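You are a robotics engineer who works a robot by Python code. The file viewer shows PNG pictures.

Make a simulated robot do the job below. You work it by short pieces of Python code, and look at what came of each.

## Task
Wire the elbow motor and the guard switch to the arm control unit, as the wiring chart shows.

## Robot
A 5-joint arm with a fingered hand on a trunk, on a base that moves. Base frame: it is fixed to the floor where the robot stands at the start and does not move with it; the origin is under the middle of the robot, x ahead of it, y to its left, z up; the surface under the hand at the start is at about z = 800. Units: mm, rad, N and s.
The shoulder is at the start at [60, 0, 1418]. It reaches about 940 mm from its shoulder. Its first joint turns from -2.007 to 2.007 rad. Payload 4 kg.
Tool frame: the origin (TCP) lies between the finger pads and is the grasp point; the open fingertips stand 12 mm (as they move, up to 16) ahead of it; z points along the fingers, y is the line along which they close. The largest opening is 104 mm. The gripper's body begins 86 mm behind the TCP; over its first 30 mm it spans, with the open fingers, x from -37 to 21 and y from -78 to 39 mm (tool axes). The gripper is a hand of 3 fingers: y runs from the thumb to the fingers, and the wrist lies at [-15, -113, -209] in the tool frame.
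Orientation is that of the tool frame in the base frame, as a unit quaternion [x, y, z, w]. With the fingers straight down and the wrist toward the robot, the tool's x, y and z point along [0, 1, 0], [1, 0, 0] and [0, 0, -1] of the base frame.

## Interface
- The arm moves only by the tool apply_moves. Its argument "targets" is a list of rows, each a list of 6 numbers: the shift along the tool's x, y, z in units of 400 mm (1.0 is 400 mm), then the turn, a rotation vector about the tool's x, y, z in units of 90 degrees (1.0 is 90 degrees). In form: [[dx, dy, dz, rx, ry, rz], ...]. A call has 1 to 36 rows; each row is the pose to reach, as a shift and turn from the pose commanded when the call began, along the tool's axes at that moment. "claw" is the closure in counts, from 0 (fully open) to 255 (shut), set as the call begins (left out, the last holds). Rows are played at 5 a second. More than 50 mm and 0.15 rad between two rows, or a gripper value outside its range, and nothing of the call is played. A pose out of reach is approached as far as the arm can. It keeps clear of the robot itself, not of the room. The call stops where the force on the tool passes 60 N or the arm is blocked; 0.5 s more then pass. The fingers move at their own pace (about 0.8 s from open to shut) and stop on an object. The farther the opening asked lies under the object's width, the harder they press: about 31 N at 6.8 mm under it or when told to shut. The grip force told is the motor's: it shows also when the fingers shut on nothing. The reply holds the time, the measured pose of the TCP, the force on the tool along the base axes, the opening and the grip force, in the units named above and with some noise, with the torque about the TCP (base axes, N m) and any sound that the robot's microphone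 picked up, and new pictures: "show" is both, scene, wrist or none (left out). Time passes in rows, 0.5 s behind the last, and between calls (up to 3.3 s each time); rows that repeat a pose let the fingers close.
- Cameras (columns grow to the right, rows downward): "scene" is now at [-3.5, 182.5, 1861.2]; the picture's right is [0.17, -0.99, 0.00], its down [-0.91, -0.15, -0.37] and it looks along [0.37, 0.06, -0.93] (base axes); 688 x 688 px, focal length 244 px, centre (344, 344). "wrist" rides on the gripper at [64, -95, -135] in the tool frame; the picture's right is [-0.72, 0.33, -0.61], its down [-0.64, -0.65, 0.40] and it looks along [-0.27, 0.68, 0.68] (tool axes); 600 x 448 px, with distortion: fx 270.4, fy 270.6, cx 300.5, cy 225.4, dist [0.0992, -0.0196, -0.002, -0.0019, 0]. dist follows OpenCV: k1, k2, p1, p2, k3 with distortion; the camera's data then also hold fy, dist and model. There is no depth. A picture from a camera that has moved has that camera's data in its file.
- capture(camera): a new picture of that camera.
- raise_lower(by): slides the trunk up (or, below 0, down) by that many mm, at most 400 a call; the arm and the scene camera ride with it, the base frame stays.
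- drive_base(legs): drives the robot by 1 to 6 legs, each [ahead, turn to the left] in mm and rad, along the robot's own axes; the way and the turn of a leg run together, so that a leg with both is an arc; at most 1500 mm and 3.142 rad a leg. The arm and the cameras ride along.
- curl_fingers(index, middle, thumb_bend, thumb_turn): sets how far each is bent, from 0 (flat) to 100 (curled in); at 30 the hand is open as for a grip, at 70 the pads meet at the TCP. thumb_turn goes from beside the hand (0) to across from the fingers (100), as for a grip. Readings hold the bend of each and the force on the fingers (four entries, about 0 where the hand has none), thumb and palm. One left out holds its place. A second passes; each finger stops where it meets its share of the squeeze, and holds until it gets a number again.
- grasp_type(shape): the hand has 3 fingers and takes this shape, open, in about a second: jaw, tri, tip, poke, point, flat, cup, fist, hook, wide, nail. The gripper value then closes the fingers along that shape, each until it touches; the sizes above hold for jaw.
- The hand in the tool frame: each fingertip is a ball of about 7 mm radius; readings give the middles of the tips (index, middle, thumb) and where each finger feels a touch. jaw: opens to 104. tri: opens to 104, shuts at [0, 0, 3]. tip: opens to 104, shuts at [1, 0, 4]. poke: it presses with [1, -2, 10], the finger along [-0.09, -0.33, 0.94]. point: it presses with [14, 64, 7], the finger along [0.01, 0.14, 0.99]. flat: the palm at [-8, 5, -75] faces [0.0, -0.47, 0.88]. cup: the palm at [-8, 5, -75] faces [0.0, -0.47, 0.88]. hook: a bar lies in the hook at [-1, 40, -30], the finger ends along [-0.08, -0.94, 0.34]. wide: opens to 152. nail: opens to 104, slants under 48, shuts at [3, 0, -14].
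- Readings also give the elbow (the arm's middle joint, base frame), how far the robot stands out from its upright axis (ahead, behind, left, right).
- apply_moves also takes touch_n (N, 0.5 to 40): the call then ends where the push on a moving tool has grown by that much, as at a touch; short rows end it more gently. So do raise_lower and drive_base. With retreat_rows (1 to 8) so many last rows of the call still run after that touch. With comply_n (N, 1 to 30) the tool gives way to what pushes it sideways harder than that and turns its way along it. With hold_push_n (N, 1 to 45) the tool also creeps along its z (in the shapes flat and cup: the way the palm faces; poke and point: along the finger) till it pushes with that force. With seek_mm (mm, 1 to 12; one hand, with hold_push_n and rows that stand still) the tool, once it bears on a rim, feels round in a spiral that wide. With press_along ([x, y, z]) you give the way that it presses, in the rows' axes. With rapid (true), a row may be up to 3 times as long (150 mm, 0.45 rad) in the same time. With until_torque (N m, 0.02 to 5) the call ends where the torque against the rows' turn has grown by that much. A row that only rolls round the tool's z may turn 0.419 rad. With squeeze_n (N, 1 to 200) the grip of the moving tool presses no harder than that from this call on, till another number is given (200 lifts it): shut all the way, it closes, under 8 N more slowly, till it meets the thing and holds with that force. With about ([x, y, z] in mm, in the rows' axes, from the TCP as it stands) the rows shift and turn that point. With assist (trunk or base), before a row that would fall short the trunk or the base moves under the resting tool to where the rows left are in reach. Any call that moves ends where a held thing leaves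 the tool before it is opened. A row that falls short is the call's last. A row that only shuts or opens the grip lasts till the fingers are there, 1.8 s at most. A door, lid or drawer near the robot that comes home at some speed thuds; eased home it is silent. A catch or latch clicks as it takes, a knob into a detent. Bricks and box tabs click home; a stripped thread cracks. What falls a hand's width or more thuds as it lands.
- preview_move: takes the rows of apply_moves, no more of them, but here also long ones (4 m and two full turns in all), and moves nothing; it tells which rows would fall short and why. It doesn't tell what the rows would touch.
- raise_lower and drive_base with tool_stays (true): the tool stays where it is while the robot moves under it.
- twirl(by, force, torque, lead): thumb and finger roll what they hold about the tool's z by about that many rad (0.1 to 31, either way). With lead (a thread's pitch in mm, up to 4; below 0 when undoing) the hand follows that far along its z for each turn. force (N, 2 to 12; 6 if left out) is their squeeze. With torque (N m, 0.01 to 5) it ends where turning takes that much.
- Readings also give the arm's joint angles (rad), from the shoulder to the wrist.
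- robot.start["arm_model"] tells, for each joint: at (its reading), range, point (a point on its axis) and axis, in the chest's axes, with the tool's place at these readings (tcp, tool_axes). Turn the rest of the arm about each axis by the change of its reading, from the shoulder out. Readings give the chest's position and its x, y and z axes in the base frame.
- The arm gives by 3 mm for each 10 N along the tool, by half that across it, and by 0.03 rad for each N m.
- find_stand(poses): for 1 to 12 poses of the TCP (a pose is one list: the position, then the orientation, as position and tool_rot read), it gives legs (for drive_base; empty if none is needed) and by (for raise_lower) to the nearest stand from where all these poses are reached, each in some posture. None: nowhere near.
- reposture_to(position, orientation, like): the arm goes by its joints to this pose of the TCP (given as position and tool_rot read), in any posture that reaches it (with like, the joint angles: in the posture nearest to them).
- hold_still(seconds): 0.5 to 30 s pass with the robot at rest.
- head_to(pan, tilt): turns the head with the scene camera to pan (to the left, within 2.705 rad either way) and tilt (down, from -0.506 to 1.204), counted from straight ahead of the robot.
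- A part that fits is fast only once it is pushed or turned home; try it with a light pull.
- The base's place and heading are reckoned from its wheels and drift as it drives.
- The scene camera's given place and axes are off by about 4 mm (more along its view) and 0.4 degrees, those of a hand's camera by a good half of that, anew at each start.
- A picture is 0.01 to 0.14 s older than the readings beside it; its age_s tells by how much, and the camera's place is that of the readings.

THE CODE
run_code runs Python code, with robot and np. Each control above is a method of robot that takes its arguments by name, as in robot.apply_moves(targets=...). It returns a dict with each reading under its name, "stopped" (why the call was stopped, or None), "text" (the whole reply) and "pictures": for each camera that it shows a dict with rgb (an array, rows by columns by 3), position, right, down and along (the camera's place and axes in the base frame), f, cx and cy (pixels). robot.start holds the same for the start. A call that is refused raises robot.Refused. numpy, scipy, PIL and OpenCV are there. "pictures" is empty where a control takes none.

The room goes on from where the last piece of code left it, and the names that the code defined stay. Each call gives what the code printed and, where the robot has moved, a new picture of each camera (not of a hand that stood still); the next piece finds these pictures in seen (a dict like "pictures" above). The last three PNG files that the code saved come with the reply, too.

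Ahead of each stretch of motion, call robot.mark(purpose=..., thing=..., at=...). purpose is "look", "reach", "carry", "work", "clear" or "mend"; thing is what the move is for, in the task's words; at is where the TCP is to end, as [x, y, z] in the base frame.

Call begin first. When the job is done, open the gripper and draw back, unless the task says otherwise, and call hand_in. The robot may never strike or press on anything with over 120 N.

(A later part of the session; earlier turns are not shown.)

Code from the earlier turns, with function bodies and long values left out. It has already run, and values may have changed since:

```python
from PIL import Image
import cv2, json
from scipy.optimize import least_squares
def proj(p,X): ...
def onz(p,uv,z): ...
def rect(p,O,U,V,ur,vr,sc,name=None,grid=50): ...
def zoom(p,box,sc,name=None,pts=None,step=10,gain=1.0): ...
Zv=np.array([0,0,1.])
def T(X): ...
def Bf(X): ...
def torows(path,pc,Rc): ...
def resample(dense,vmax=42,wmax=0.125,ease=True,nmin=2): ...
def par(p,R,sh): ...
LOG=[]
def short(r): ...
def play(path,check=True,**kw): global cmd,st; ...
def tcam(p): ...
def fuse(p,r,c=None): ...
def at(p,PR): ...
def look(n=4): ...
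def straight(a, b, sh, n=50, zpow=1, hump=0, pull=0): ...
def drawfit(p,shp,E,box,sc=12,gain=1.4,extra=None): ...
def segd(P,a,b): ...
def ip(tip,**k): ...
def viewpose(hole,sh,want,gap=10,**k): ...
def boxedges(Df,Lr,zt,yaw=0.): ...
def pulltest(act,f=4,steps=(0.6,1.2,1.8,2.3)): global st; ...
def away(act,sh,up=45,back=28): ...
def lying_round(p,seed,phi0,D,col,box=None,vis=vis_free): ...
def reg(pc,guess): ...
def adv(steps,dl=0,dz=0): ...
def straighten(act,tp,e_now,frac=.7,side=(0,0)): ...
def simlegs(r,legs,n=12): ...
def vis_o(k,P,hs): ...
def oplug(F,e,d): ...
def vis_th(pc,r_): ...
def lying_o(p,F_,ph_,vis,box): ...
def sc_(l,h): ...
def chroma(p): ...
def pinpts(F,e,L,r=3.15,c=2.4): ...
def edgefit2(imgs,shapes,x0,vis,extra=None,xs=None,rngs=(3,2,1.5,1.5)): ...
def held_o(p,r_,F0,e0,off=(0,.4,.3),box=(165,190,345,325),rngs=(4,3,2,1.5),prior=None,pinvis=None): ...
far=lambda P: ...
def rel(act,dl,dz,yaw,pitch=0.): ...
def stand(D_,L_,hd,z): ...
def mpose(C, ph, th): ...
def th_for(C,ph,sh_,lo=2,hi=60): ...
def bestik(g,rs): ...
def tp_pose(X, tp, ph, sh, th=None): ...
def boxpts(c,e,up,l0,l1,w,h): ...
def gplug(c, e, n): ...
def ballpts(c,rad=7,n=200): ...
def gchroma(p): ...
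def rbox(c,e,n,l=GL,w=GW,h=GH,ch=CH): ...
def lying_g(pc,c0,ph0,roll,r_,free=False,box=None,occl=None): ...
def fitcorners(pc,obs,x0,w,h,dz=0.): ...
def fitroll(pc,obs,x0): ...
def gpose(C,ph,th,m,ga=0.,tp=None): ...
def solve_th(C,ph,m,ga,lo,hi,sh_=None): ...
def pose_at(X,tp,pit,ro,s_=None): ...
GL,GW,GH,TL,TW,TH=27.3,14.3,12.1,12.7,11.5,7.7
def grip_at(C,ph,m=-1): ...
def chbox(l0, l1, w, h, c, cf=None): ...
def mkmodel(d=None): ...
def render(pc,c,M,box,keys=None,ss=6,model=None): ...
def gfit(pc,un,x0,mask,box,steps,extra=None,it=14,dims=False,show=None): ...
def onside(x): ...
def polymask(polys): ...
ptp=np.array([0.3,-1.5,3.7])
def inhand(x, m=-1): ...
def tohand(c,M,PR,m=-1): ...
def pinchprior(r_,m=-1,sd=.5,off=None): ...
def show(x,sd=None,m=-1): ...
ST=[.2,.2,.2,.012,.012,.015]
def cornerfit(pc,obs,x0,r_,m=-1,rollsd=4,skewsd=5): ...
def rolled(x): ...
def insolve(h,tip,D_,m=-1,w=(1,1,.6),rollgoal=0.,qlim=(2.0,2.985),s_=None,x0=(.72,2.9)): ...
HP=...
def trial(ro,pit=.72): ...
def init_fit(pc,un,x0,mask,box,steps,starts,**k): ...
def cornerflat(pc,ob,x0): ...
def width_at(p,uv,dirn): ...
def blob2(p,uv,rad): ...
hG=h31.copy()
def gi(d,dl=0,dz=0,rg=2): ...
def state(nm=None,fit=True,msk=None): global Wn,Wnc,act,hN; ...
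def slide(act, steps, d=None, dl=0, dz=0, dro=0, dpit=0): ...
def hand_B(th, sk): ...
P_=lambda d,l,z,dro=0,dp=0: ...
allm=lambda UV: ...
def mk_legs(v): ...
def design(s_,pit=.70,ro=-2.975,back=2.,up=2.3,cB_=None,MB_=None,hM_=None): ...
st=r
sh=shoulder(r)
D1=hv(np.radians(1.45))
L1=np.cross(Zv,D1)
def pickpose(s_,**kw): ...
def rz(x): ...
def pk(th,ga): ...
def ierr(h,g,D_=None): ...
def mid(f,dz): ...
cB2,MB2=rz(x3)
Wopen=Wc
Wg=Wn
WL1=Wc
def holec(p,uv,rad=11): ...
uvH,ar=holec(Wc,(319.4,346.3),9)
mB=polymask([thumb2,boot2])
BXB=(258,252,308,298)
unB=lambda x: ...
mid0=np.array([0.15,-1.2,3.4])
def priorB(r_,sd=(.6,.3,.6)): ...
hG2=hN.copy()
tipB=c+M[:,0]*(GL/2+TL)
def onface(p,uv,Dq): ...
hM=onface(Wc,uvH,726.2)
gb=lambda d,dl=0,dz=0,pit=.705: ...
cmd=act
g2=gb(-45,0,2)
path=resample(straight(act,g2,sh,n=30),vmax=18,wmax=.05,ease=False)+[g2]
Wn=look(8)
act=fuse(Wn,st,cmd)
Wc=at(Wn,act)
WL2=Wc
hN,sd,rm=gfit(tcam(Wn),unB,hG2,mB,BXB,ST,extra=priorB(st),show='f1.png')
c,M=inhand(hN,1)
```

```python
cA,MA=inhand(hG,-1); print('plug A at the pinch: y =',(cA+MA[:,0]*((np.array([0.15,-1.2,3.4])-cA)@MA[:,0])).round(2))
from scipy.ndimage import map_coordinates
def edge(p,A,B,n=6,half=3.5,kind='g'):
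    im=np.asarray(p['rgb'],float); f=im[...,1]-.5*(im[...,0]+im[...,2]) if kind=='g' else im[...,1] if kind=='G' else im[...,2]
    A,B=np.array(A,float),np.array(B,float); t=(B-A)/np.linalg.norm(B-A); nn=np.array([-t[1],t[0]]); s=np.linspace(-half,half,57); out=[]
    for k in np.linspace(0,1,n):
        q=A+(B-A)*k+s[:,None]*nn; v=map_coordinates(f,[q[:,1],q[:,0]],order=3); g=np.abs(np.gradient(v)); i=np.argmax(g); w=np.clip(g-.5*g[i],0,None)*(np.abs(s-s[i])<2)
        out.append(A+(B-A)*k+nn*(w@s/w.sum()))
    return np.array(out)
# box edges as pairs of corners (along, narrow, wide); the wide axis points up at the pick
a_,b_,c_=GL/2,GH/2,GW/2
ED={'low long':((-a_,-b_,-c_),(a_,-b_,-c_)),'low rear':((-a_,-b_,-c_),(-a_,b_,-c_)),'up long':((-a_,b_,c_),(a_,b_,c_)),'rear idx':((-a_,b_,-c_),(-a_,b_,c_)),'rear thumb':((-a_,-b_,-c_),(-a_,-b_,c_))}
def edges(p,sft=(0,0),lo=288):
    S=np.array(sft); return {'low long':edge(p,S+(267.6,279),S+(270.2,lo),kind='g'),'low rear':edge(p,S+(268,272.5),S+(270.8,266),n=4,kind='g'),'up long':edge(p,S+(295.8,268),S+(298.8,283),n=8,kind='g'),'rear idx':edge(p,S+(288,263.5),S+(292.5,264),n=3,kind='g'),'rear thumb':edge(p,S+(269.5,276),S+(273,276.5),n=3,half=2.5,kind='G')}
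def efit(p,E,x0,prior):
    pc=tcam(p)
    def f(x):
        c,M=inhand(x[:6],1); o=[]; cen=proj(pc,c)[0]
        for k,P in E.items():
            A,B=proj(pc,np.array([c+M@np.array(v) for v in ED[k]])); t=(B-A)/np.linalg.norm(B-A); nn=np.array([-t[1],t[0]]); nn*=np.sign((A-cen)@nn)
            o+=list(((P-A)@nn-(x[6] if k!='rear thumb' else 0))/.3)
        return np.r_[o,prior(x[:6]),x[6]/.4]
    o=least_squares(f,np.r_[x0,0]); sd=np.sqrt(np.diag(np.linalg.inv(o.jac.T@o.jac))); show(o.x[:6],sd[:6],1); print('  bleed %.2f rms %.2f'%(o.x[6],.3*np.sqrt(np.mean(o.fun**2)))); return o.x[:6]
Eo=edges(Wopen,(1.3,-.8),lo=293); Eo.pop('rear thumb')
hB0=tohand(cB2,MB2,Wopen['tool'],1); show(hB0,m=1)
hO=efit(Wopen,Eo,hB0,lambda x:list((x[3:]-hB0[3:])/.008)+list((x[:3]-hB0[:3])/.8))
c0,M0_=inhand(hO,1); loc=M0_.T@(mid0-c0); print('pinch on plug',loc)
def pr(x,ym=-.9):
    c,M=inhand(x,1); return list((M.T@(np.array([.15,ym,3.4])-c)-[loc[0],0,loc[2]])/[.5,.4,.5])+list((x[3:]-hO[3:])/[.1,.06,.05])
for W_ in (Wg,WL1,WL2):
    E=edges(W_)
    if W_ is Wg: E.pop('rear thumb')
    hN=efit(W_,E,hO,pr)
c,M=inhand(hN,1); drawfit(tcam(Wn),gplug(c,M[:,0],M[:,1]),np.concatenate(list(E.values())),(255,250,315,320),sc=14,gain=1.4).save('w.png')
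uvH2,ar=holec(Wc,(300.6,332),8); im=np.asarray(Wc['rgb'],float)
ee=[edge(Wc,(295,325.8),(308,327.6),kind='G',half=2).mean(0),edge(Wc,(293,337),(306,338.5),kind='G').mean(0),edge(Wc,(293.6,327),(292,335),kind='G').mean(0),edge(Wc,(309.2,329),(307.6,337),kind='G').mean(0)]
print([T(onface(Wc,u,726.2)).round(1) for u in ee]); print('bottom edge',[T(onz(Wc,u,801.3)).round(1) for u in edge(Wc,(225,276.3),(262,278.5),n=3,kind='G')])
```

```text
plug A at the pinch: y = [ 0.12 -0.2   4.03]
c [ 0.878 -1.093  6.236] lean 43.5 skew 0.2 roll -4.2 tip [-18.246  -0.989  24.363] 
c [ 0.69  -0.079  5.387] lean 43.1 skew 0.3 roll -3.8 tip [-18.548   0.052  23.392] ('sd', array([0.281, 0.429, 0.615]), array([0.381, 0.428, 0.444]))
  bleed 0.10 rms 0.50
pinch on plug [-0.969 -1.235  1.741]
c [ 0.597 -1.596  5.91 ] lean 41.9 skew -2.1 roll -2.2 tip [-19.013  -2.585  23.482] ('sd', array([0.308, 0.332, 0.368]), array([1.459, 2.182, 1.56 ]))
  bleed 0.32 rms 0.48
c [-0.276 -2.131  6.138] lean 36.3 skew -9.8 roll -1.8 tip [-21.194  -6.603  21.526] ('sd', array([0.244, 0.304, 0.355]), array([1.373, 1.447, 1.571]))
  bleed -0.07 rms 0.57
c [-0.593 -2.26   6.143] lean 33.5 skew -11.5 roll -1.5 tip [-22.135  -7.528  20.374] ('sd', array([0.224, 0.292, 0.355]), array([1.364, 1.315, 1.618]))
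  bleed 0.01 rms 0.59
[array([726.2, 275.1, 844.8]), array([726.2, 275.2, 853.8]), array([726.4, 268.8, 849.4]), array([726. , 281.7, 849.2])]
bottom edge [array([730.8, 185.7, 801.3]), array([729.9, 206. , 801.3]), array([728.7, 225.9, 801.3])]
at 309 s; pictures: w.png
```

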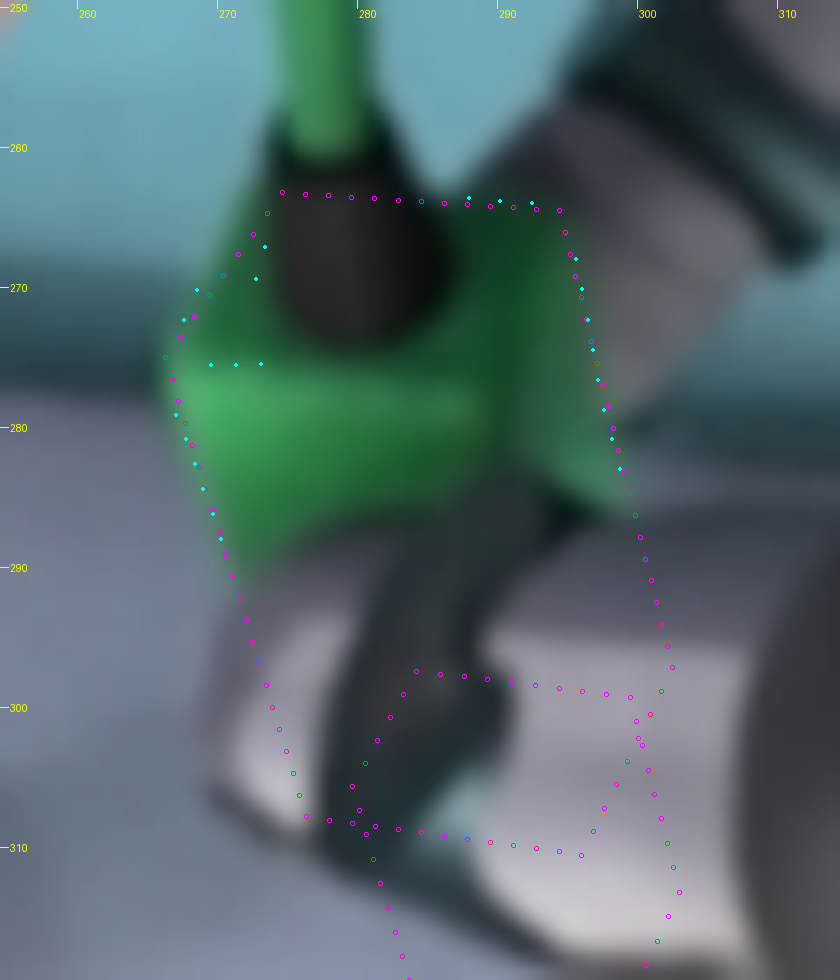

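```python
def feats(p,S=(0,0)):
    S=np.array(S,float); F={}
    # name: (measured edge points, model point in plug axes, normal in the picture)
    F['low a']=(edge(p,S+(267.8,280),S+(268.8,283.5),n=3),(-10,-b_,-c_))
    F['low b']=(edge(p,S+(269.2,285),S+(270.2,288),n=3),(-4,-b_,-c_))
    F['up a']=(edge(p,S+(295.8,268),S+(296.8,273),n=3),(-8,b_,c_))
    F['up b']=(edge(p,S+(297.6,277),S+(298.8,283),n=3),(3,b_,c_))
    F['rear idx']=(edge(p,S+(288.5,263.5),S+(292.5,264),n=3),(-a_,b_,4))
    F['boot base']=(edge(p,S+(278,274.5),S+(281.5,274.7),n=3,half=2.5,kind='g'),(-a_,-4.4,0))
    F['junction']=(edge(p,S+(276.3,261),S+(279,261),n=3,half=2.5,kind='g'),(-a_-9,-2,0))
    F['lead l']=(edge(p,S+(274.3,255),S+(274.7,259),n=3,half=2.5),(-a_-10,0,-2))
    F['lead r']=(edge(p,S+(280.5,255),S+(280.6,259),n=3,half=2.5),(-a_-10,0,2))
    return F
Fo=feats(Wopen,(1.3,-1)); pc=tcam(Wn)
hRef=(hB0+hO)/2; c0,M0_=inhand(hRef,1); loc=M0_.T@(mid0-c0)
outs=[]
for W_ in (Wg,WL1,WL2):
    F=feats(W_); obs=[]
    for k,(P,X) in F.items():
        t={'low':(.26,.965),'up ':(.2,.98),'rea':(1,.1),'boo':(1,0),'jun':(1,0),'lea':(.08,1)}[k[:3]]; nn=np.array([t[1],-t[0]]); d=(P.mean(0)-Fo[k][0].mean(0))@nn; obs.append((k,np.array(X),nn,d))
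    print({k:round(d,1) for k,_,_,d in obs})
    def f(x):
        c,M=inhand(x,1)
        return np.r_[[((proj(pc,c+M@X)[0]-proj(pc,c0+M0_@X)[0])@nn-d)/.3 for k,X,nn,d in obs],(M.T@(np.array([.15,-.3,3.4])-c)-[loc[0],0,loc[2]])/[.5,.4,.6],(x[3:]-hRef[3:])/[.1,.06,.05]]
    o=least_squares(f,hRef,loss='soft_l1'); sd=np.sqrt(np.diag(np.linalg.inv(o.jac.T@o.jac))); show(o.x,sd,1); outs.append(o.x)
show(hRef,m=1)
```

```text
{'low a': np.float64(-2.1), 'low b': np.float64(-2.2), 'up a': np.float64(-1.3), 'up b': np.float64(-1.3), 'rear idx': np.float64(-1.5), 'boot base': np.float64(-1.3), 'junction': np.float64(-1.2), 'lead l': np.float64(-1.3), 'lead r': np.float64(-1.4)}
c [ 1.2   -1.554  6.28 ] lean 43.9 skew 0.6 roll -2.0 tip [-17.783  -1.26   24.553] ('sd', array([0.359, 0.546, 0.508]), array([1.089, 1.419, 2.57 ]))
{'low a': np.float64(-1.7), 'low b': np.float64(-1.7), 'up a': np.float64(-1.6), 'up b': np.float64(-1.6), 'rear idx': np.float64(-1.6), 'boot base': np.float64(-1.2), 'junction': np.float64(-0.7), 'lead l': np.float64(-2.0), 'lead r': np.float64(-2.2)}
c [ 0.732 -1.596  6.609] lean 41.7 skew -1.0 roll -4.1 tip [-18.924  -2.074  24.151] ('sd', array([0.418, 0.668, 0.756]), array([1.116, 1.574, 2.151]))
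{'low a': np.float64(-1.9), 'low b': np.float64(-1.8), 'up a': np.float64(-1.6), 'up b': np.float64(-1.4), 'rear idx': np.float64(-1.6), 'boot base': np.float64(-1.2), 'junction': np.float64(-0.7), 'lead l': np.float64(-2.1), 'lead r': np.float64(-2.2)}
c [ 0.813 -1.63   6.481] lean 41.7 skew -0.8 roll -3.4 tip [-18.872  -2.015  23.993] ('sd', array([0.37 , 0.616, 0.649]), array([1.074, 1.526, 2.17 ]))
c [ 0.784 -0.586  5.811] lean 43.3 skew 0.3 roll -4.0 tip [-18.397  -0.469  23.878]
at 309 s; pictures: none, as the robot has not moved
```

```python
hM=Bf([726.4,275.2,849.25]); tipB=np.array([-19.1,-1.0,24.4])
hG2=np.r_[0,0,0,np.radians([42,-.3,-3.3])]; c,M=inhand(hG2,1); hG2[:3]=tipB-M[:,0]*(GL/2+TL); show(hG2,m=1)
g3=gb(-4.5); print('errors yaw pitch roll',ierr(hG2,g3))
cmd=act; path=[gb(-33,0,1),gb(-19,0,.3),gb(-9),g3,g3]
r=play(path,check=False)
# track the label against the last picture to tell where the hole now is
def facefix(Wc,ref=WL2):
    O=hM; f=lambda p:np.asarray(rect(p,O,-L1,Zv,(-28,88),(14,64),5,grid=0).convert('L'),np.float32)
    A,B=f(ref),f(Wc); w=np.eye(2,3,dtype=np.float32); cc,w=cv2.findTransformECC(A,B,w,cv2.MOTION_AFFINE,(3,100,1e-6))
    h0=np.array([28*5,64*5,1.]); d=(w@h0-h0[:2])/5
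    return -d[0],-d[1],w[:,:2].round(4),round(cc,3)
Wn=look(8); act=fuse(Wn,st,cmd); Wc=at(Wn,act); WL3=Wc
ff=facefix(Wc); print('hole shift dl,dz',ff); print('tip rel hole',T(act[0]+act[1]@tipB-hM))
F=feats(Wc); F2=feats(WL2); print({k:(F[k][0].mean(0)-F2[k][0].mean(0)).round(1).tolist() for k in F})
c,M=inhand(hG2,1); drawfit(tcam(Wn),gplug(c,M[:,0],M[:,1]),[proj(Wc,hM)[0]],(245,240,345,350),sc=9,gain=1.4).save('w.png')
```

```text
c [ 0.482 -0.862  6.769] lean 42.0 skew -0.3 roll -3.3 tip [-19.1  -1.   24.4] 
errors yaw pitch roll [2.823 2.871 4.037]
t 310.4 stop: None | T [690.835 278.258 847.6  ] F(T) [-0.024 -0.222 -0.6  ] tq [-0.032 -0.001  0.01 ] | w 6.0 gf 16.1 [15.2, 0.0, 0.0, 0.1, 15.1, 0.0] q [ 1.052  1.056  1.576 -0.36  -2.988] zc 1131.8
    fingertips: [[0.6, 10.0, 4.1], [-7.4, -2.3, -59.2], [-0.3, -12.4, 2.7]] / touch: [[0.5, 6.6, 4.5], -, [1.0, -7.2, 3.2]] / joints allow a turn about the tool's z of: [0.0, 0.0]
    err to aim (T) [-0.268  0.044  0.028] rot [-0.003 -0.005  0.003]
hole shift dl,dz (np.float64(-0.65699323117733), np.float64(-1.0097612489014864), array([[ 1.005, -0.002],
       [ 0.002,  1.005]], dtype=float32), 0.988)
tip rel hole [-4.428  0.276  0.084]
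{'low a': [-0.0, 0.0], 'low b': [-0.0, 0.0], 'up a': [-0.1, 0.0], 'up b': [0.0, -0.0], 'rear idx': [0.0, -0.3], 'boot base': [0.0, -0.1], 'junction': [0.0, -0.4], 'lead l': [-0.3, 0.0], 'lead r': [0.7, -0.0]}
at 310 s; pictures: scene, wrist, w.png
```

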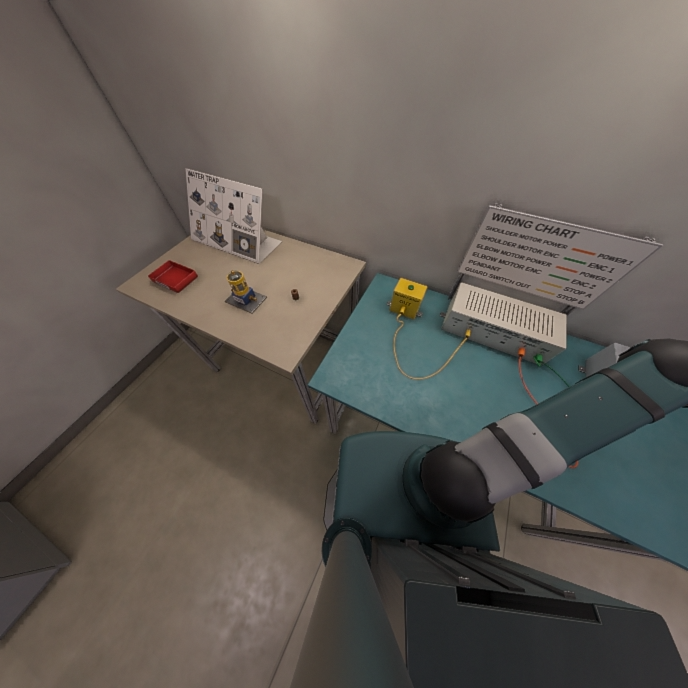

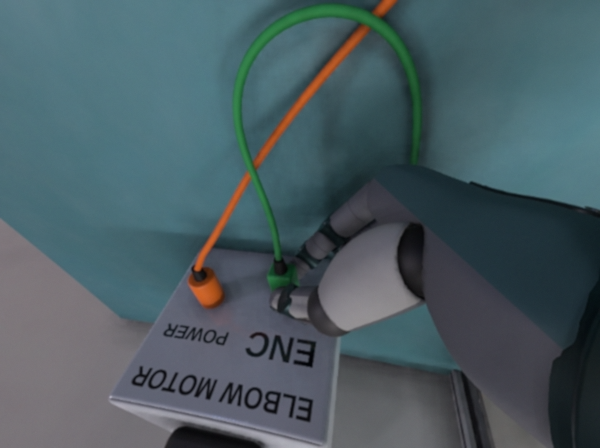

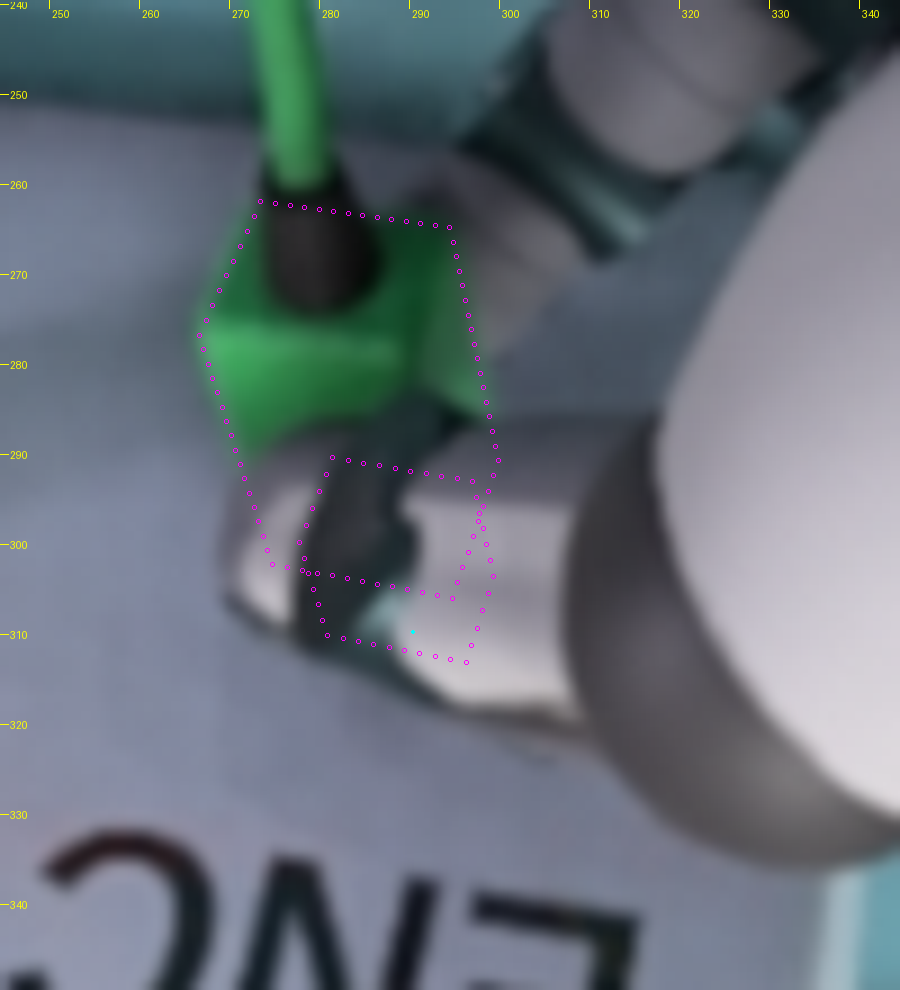

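```python
hM=hM-L1*.4-Zv*.6; cmd=act
robot.mark(purpose='work',thing='second green plug into elbow motor ENC',at=[float(x) for x in gb(12.7)[0]])
r=play([gb(d) for d in (-3,-1.5,0,1.5,3,4.5,6,7.5)],check=False,touch_n=2.5)
def stB(nm='w.png'):
    global Wn,Wc,act
    Wn=look(6); act=fuse(Wn,st); Wc=at(Wn,act)
    print('tip rel hole (unchanged grip)',T(act[0]+act[1]@tipB-hM),'label',facefix(Wc)[:2],np.trace(facefix(Wc)[2])/2)
    F=feats(Wc); print({k:(F[k][0].mean(0)-F2[k][0].mean(0)).round(1).tolist() for k in F})
    c,M=inhand(hG2,1); drawfit(tcam(Wn),gplug(c,M[:,0],M[:,1]),[proj(Wc,hM)[0]],(245,240,345,350),sc=9,gain=1.4).save(nm)
stB()
```

```text
t 311.8 stop: stopped in row 4: the force on the tool changed by as much as was asked; the commanded pose now lies on the row's line, as far along as the tool got | T [693.985 278.682 846.2  ] F(T) [-0.174  0.469  0.8  ] tq [ 0.013 -0.006  0.01 ] | w 6.1 gf 16.1 [15.3, 0.0, 0.0, 0.1, 15.8, 0.0] q [ 1.051  1.065  1.562 -0.354 -2.986] zc 1131.8
    fingertips: [[0.6, 10.0, 4.1], [-7.4, -2.3, -59.2], [0.5, -12.3, 2.8]] / touch: [[0.5, 5.6, 3.6], -, [1.1, -6.6, 2.9]] / joints allow a turn about the tool's z of: [0.0, 0.0] / stopped in row 4: the force on the tool changed by as much as was asked; the commanded pose now lies on the row's line, as far along as the tool got
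    err to aim (T) [-9.096  0.862 -0.772] rot [-0.005 -0.002 -0.006]
tip rel hole (unchanged grip) [-1.692  1.054 -0.857] label (np.float64(0.17916365340352058), np.float64(-0.7688369158655405)) 1.0049
{'low a': [-0.0, 0.0], 'low b': [-0.3, 0.1], 'up a': [-0.1, 0.0], 'up b': [-0.2, 0.0], 'rear idx': [0.1, -0.7], 'boot base': [0.1, -1.1], 'junction': [0.0, -1.2], 'lead l': [0.2, -0.0], 'lead r': [0.9, -0.0]}
at 312 s; pictures: scene, wrist, w.png
```

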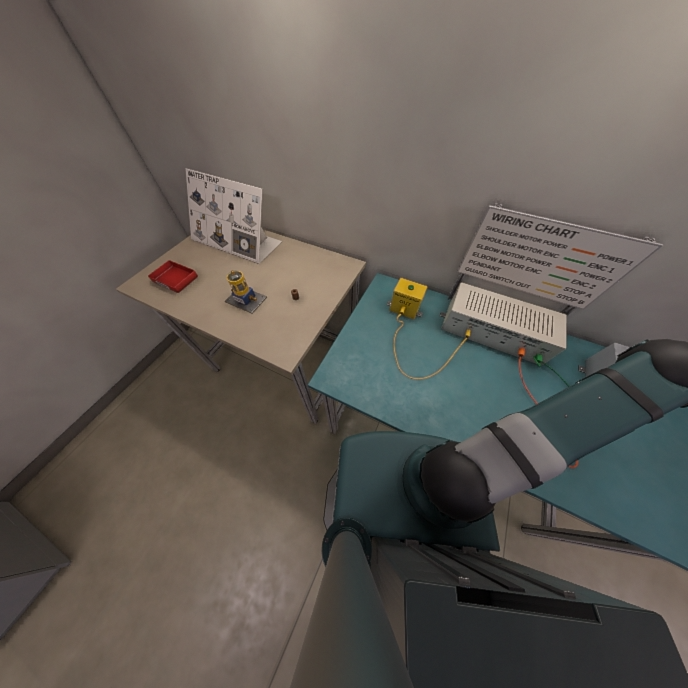

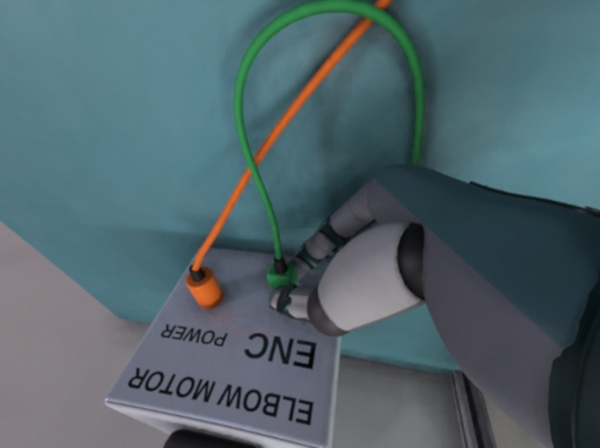

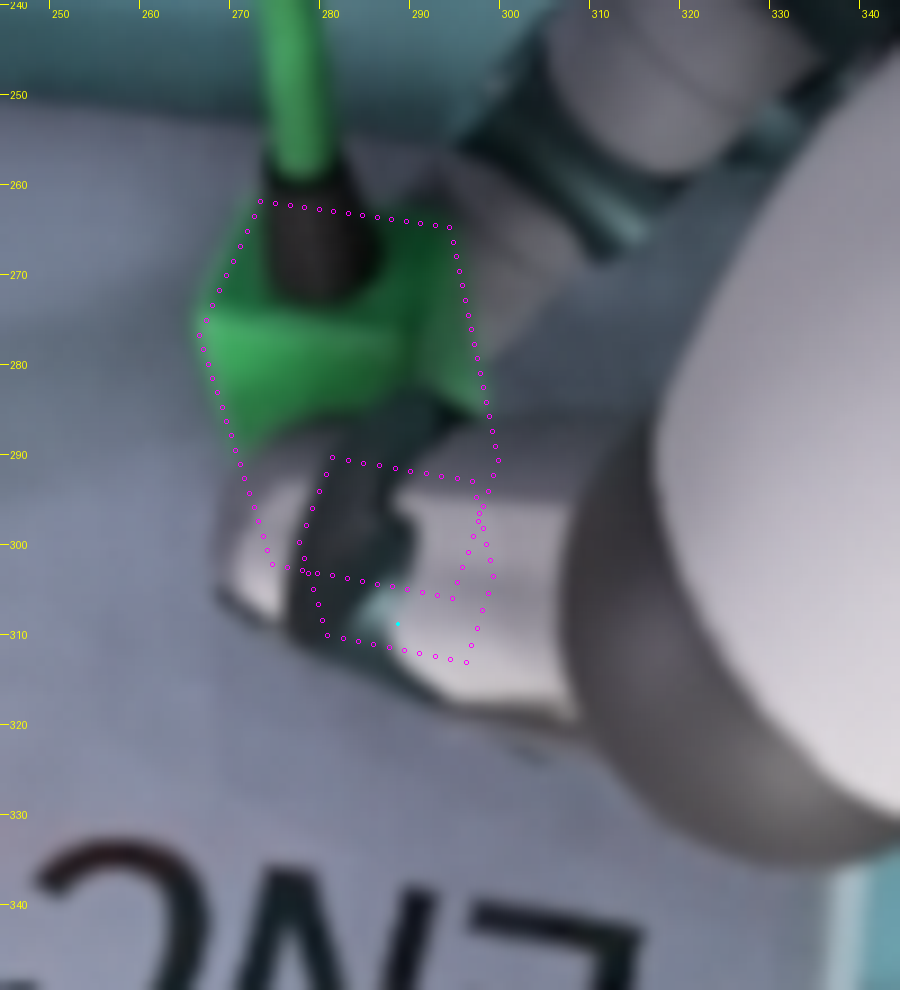

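```python
c_=robot.capture(camera='wrist'); print([k for k in c_ if k!='pictures']); print(c_['text'][:600])
print(st['text'])
def rd(n=30):
    R_=[robot.capture(camera='wrist') for _ in range(n)]
    return R_
if 'ft_force' in c_:
    R_=rd(20); F_=np.array([T(x['ft_force']) for x in R_]); Q_=np.array([T(x['ft_torque']) for x in R_]); print(F_.mean(0),F_.std(0),Q_.mean(0),Q_.std(0),R_[-1]['time_s'])
```

```text
['stopped', 'text', 'taken']
taken
time_s: 311.8
position: [747.6, 19.3, 846.2]
tool_rot: [-0.125, 0.717, -0.657, 0.196]
ft_force: [0.0, 0.5, 0.8]
ft_torque: [0.01, -0.01, 0.01]
grip_width: 6.1
grip_force: 16.1
shape: tip
bend: [67.0, 100.0, 67.0, 100.0]
finger forces: [15.3, 0.0, 0.0, 0.1, 15.8, 0.0]
fingertips: [[0.6, 10.0, 4.1], [-7.4, -2.3, -59.2], [0.5, -12.3, 2.8]]
touch: [[0.5, 5.6, 3.6], -, [1.1, -6.6, 2.9]]
joint angles: [1.051, 1.065, 0.0, 1.562, 0.0, -0.354, -2.986]
elbow: [550.0, 377.8, 1261.8]
joints allow a turn about the tool's z of: [0.0, 0.0]
trunk travel left (down, up): [-644.0, 346.0]
robot x, y, heading: [324.4, 641.5, 0.037]
stands out: [415.0, 286.0, 326.0, 655.0]
chest position: [323.3, 641.9, 1131.8]
chest axes: [[0.9994, 0.0357, 0.0], [-0.0357, 0.9994, 0.0], [0.0, 0.0, 1.0]]
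head pan, tilt: [0.099, 0.998]
stops so far: 1
stopped in row 4: the force on the tool changed by as much as was asked; the commanded pose now lies on the row's line, as far along as the tool got
at 312 s; pictures: none, as the robot has not moved
```

```python
a0,pth=slide(act,[1.5,3,4.5,4.5,4.5,4.5],dl=-.5)
r=robot.apply_moves(targets=torows(pth,*a0),squeeze_n=20); st=r; LOG.append(r); short(r); print('mean F (T)',T(r['mean force']))
stB()
```

```text
t 313.0 stop: None | T [696.382 277.973 845.8  ] F(T) [-7.545  1.355  0.5  ] tq [-0.084 -0.031 -0.04 ] | w 6.6 gf 20.3 [19.8, 0.1, 0.1, 0.0, 21.1, 0.0] q [ 1.047  1.068  1.553 -0.347 -2.983] zc 1131.8
    mean force: [-5.94, 4.03, 0.84] / fingertips: [[0.6, 10.0, 4.1], [-7.4, -2.3, -59.2], [2.1, -12.4, 2.9]] / touch: [[0.9, 5.4, 3.8], -, [1.9, -6.7, 3.1]] / joints allow a turn about the tool's z of: [0.0, 0.0]
mean F (T) [-6.972  1.707  0.84 ]
tip rel hole (unchanged grip) [ 0.477  0.495 -1.141] label (np.float64(-0.44146949499845506), np.float64(-0.31125370250083506)) 1.0006499
Traceback (most recent call last):
  File "code212", line 4, in <module>
    stB()
    ~~~^^
  File "code210", line 9, in stB
    F=feats(Wc); print({k:(F[k][0].mean(0)-F2[k][0].mean(0)).round(1).tolist() for k in F})
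  File "code208", line 5, in feats
    F['low a']=(edge(p,S+(267.8,280),S+(268.8,283.5),n=3),(-10,-b_,-c_))
                                                                   ^^^
TypeError: bad operand type for unary -: 'dict'
at 313 s; pictures: scene, wrist
```

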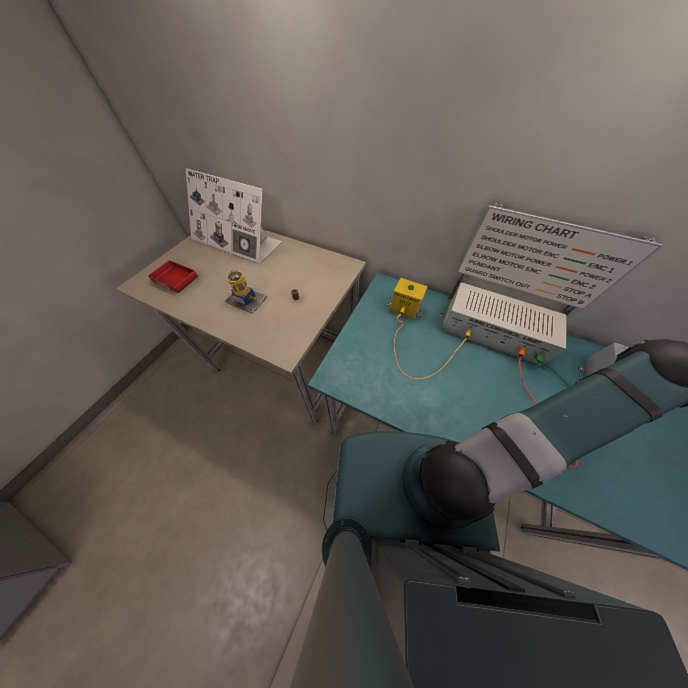

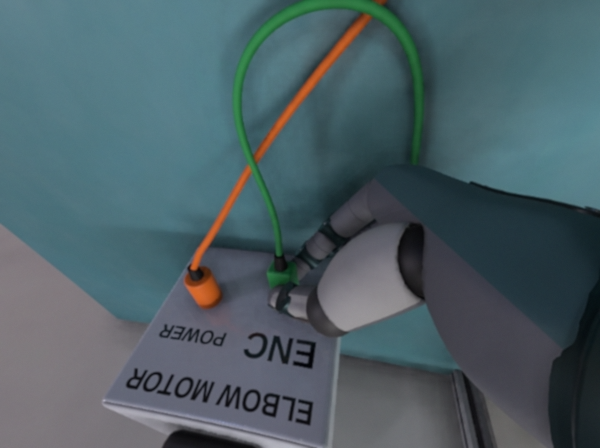

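```python
a_,b_,c_=GL/2,GH/2,GW/2
stB()
I=Image.new('RGB',(1260,560))
for i,W_ in enumerate((WL3,Wc)): I.paste(zoom(W_,(255,248,318,304),10,gain=1.5),(630*i,0))
I.save('a.png')
```

```text
tip rel hole (unchanged grip) [ 0.477  0.495 -1.141] label (np.float64(-0.4416251093149185), np.float64(-0.3121899981517345)) 1.0006499
{'low a': [0.3, -0.1], 'low b': [-0.3, 0.1], 'up a': [0.2, -0.0], 'up b': [-0.0, 0.0], 'rear idx': [0.3, -2.4], 'boot base': [0.1, -2.5], 'junction': [0.0, -2.0], 'lead l': [0.4, -0.0], 'lead r': [0.1, -0.0]}
at 313 s; pictures: w.png, a.png
```

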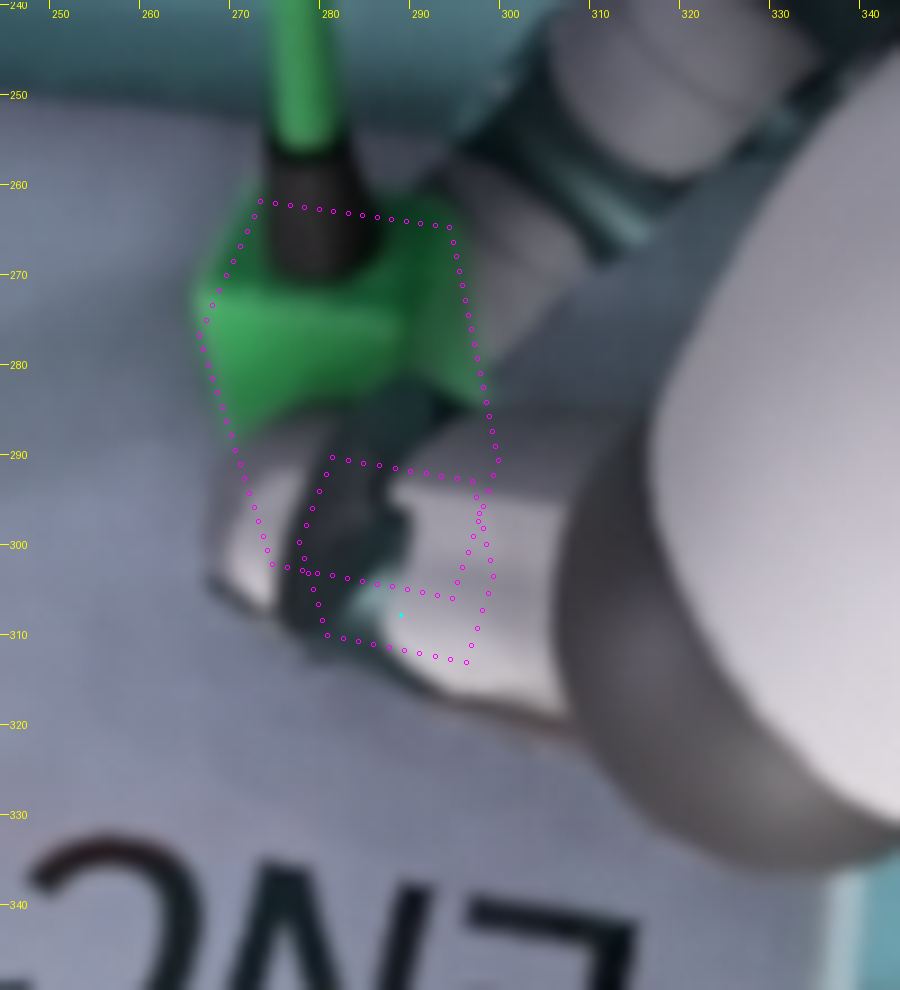

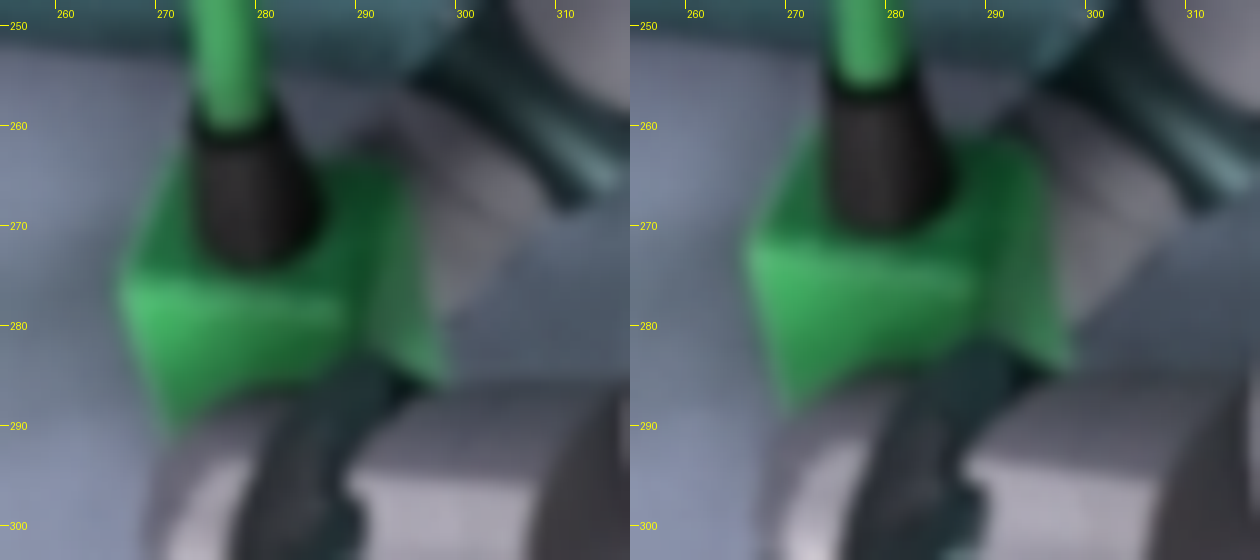

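```python
def avgft(n=14):
    R_=[robot.hold_still(seconds=0.5) for _ in range(n)]
    F_=np.array([T(x.get('mean force',x['ft_force'])) for x in R_]); Q_=np.array([T(x['ft_torque']) for x in R_]); P_=np.array([T(x['position']) for x in R_])
    print('F',F_.mean(0),F_.std(0),'tq',Q_.mean(0).round(4),Q_.std(0),'P',P_.mean(0),P_.std(0)); return F_.mean(0),Q_.mean(0),P_.mean(0),R_
Fm,Qm,Pm,R_=avgft(14); st=R_[-1]; print(st['fingertips'],st['time_s'])
rx=724.6-Pm[0]; rz_=(Qm[1]*1000+rx*Fm[2])/Fm[0]; ry_=(rx*Fm[1]-Qm[2]*1000)/Fm[0]
print('contact rel hole: L %.1f z %.1f'%(Pm[1]+ry_-T(hM)[1],Pm[2]+rz_-T(hM)[2]),'tq_D expected',(ry_*Fm[2]-rz_*Fm[1])/1000)
```

```text
F [-7.833  1.762  0.966] [0.229 0.213 0.384] tq [-0.013 -0.035 -0.028] [0.022 0.02  0.016] P [696.402 277.981 846.107] [0.052 0.019 0.149]
[[0.6, 10.0, 4.1], [-7.4, -2.3, -59.2], [0.2, -12.0, 2.6]] 320.1
contact rel hole: L -6.7 z -1.5 tq_D expected -0.011364864334259846
at 320 s; pictures: scene, wrist
```

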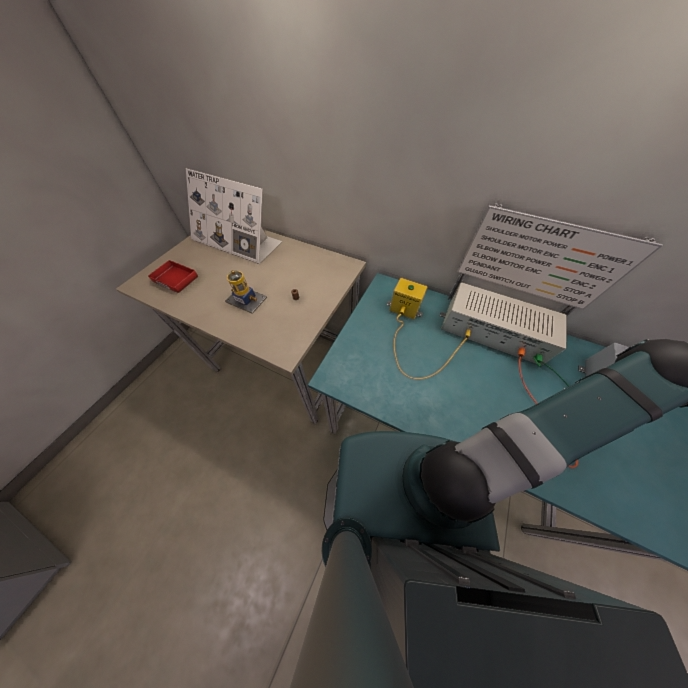

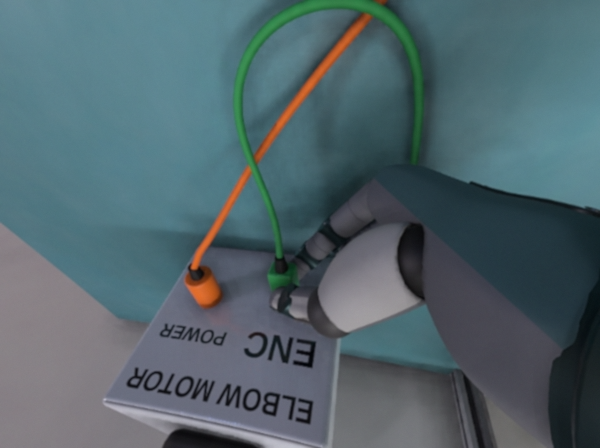

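```python
stB(); WL5=Wc
I=Image.new('RGB',(1260,560))
for i,W_ in enumerate((WL3,Wc)): I.paste(zoom(W_,(255,248,318,304),10,gain=1.5),(630*i,0))
I.save('a.png')
```

```text
tip rel hole (unchanged grip) [ 0.665  0.398 -0.179] label (np.float64(-0.49993774890899656), np.float64(0.32140675479895436)) 0.99935
{'low a': [0.4, -0.1], 'low b': [0.1, -0.0], 'up a': [0.5, -0.1], 'up b': [0.2, -0.0], 'rear idx': [0.2, -1.3], 'boot base': [0.1, -1.5], 'junction': [0.0, -1.7], 'lead l': [1.1, -0.1], 'lead r': [1.7, -0.0]}
at 320 s; pictures: w.png, a.png
```

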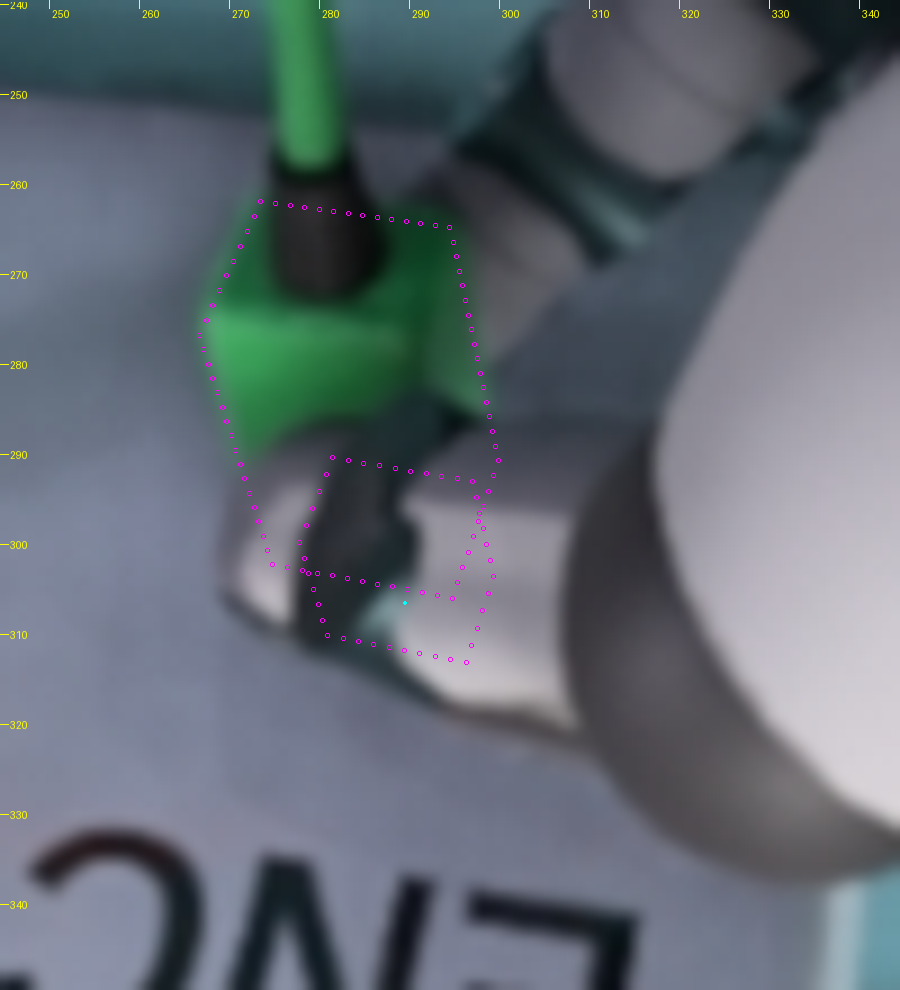

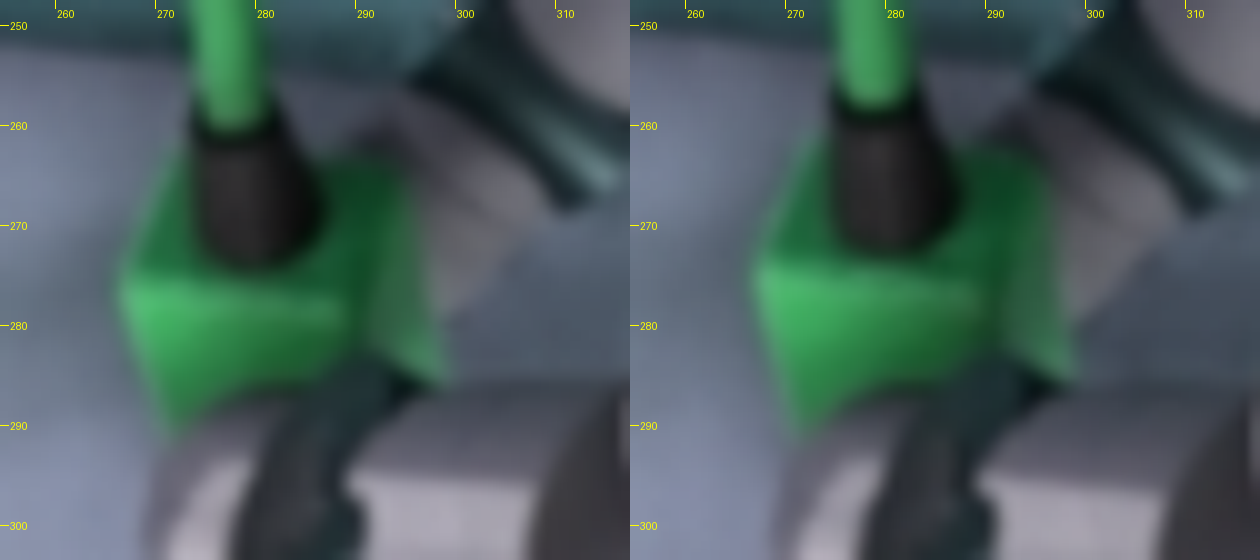

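```python
X0=act[0]+act[1]@ptp; v0=par(*act,sh); P_=lambda d,l,z:pose_at(X0+D1*d+L1*l+Zv*z,ptp,v0[3],v0[4]); a0=P_(0,0,0)
pth=[P_(-4,0,0),P_(-7,1.2,0),P_(-7,2.0,0)]
r=robot.apply_moves(targets=torows(pth,*a0)); st=r; LOG.append(r); short(r)
pth2=[P_(d,2.0,0) for d in (-5.5,-4,-2.5,-1,.5,2)]
r=robot.apply_moves(targets=torows(pth2,*pth[-1]),touch_n=3.5); st=r; LOG.append(r); short(r)
stB()
```

```text
t 320.9 stop: None | T [692.723 279.493 846.7  ] F(T) [-0.959  0.284 -0.7  ] tq [ 0.023 -0.034  0.   ] | w 5.8 gf 20.3 [18.8, 0.1, 0.1, 0.0, 18.7, 0.0] q [ 1.051  1.058  1.573 -0.36  -2.986] zc 1131.7
    fingertips: [[1.1, 9.6, 4.0], [-7.4, -2.3, -59.2], [-3.4, -12.0, 1.8]] / touch: [[-0.6, 5.5, 4.8], -, [-2.3, -6.8, 3.2]] / joints allow a turn about the tool's z of: [0.0, 0.0]
t 322.2 stop: stopped in row 4: the force on the tool changed by as much as was asked; the commanded pose now lies on the row's line, as far along as the tool got | T [693.625 279.935 846.4  ] F(T) [-0.292  0.211  0.3  ] tq [-0.025 -0.02   0.01 ] | w 5.9 gf 19.8 [19.3, 0.0, 0.1, 0.0, 19.5, 0.1] q [ 1.049  1.059  1.569 -0.356 -2.985] zc 1131.8
    fingertips: [[1.1, 9.6, 4.0], [-7.4, -2.3, -59.2], [-0.4, -11.6, 2.6]] / touch: [[1.0, 5.9, 4.0], -, [-0.1, -7.0, 3.1]] / joints allow a turn about the tool's z of: [0.0, 0.0] / stopped in row 4: the force on the tool changed by as much as was asked; the commanded pose now lies on the row's line, as far along as the tool got
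tip rel hole (unchanged grip) [-2.44   2.372 -0.162] label (np.float64(-0.3980425323359668), np.float64(-0.966870327340439)) 1.00565
{'low a': [-0.5, 0.1], 'low b': [-0.4, 0.1], 'up a': [-0.6, 0.1], 'up b': [0.2, -0.0], 'rear idx': [-0.2, 1.3], 'boot base': [-0.1, 1.7], 'junction': [0.0, 2.4], 'lead l': [-1.2, 0.1], 'lead r': [-0.0, 0.0]}
at 322 s; pictures: scene, wrist, w.png
```

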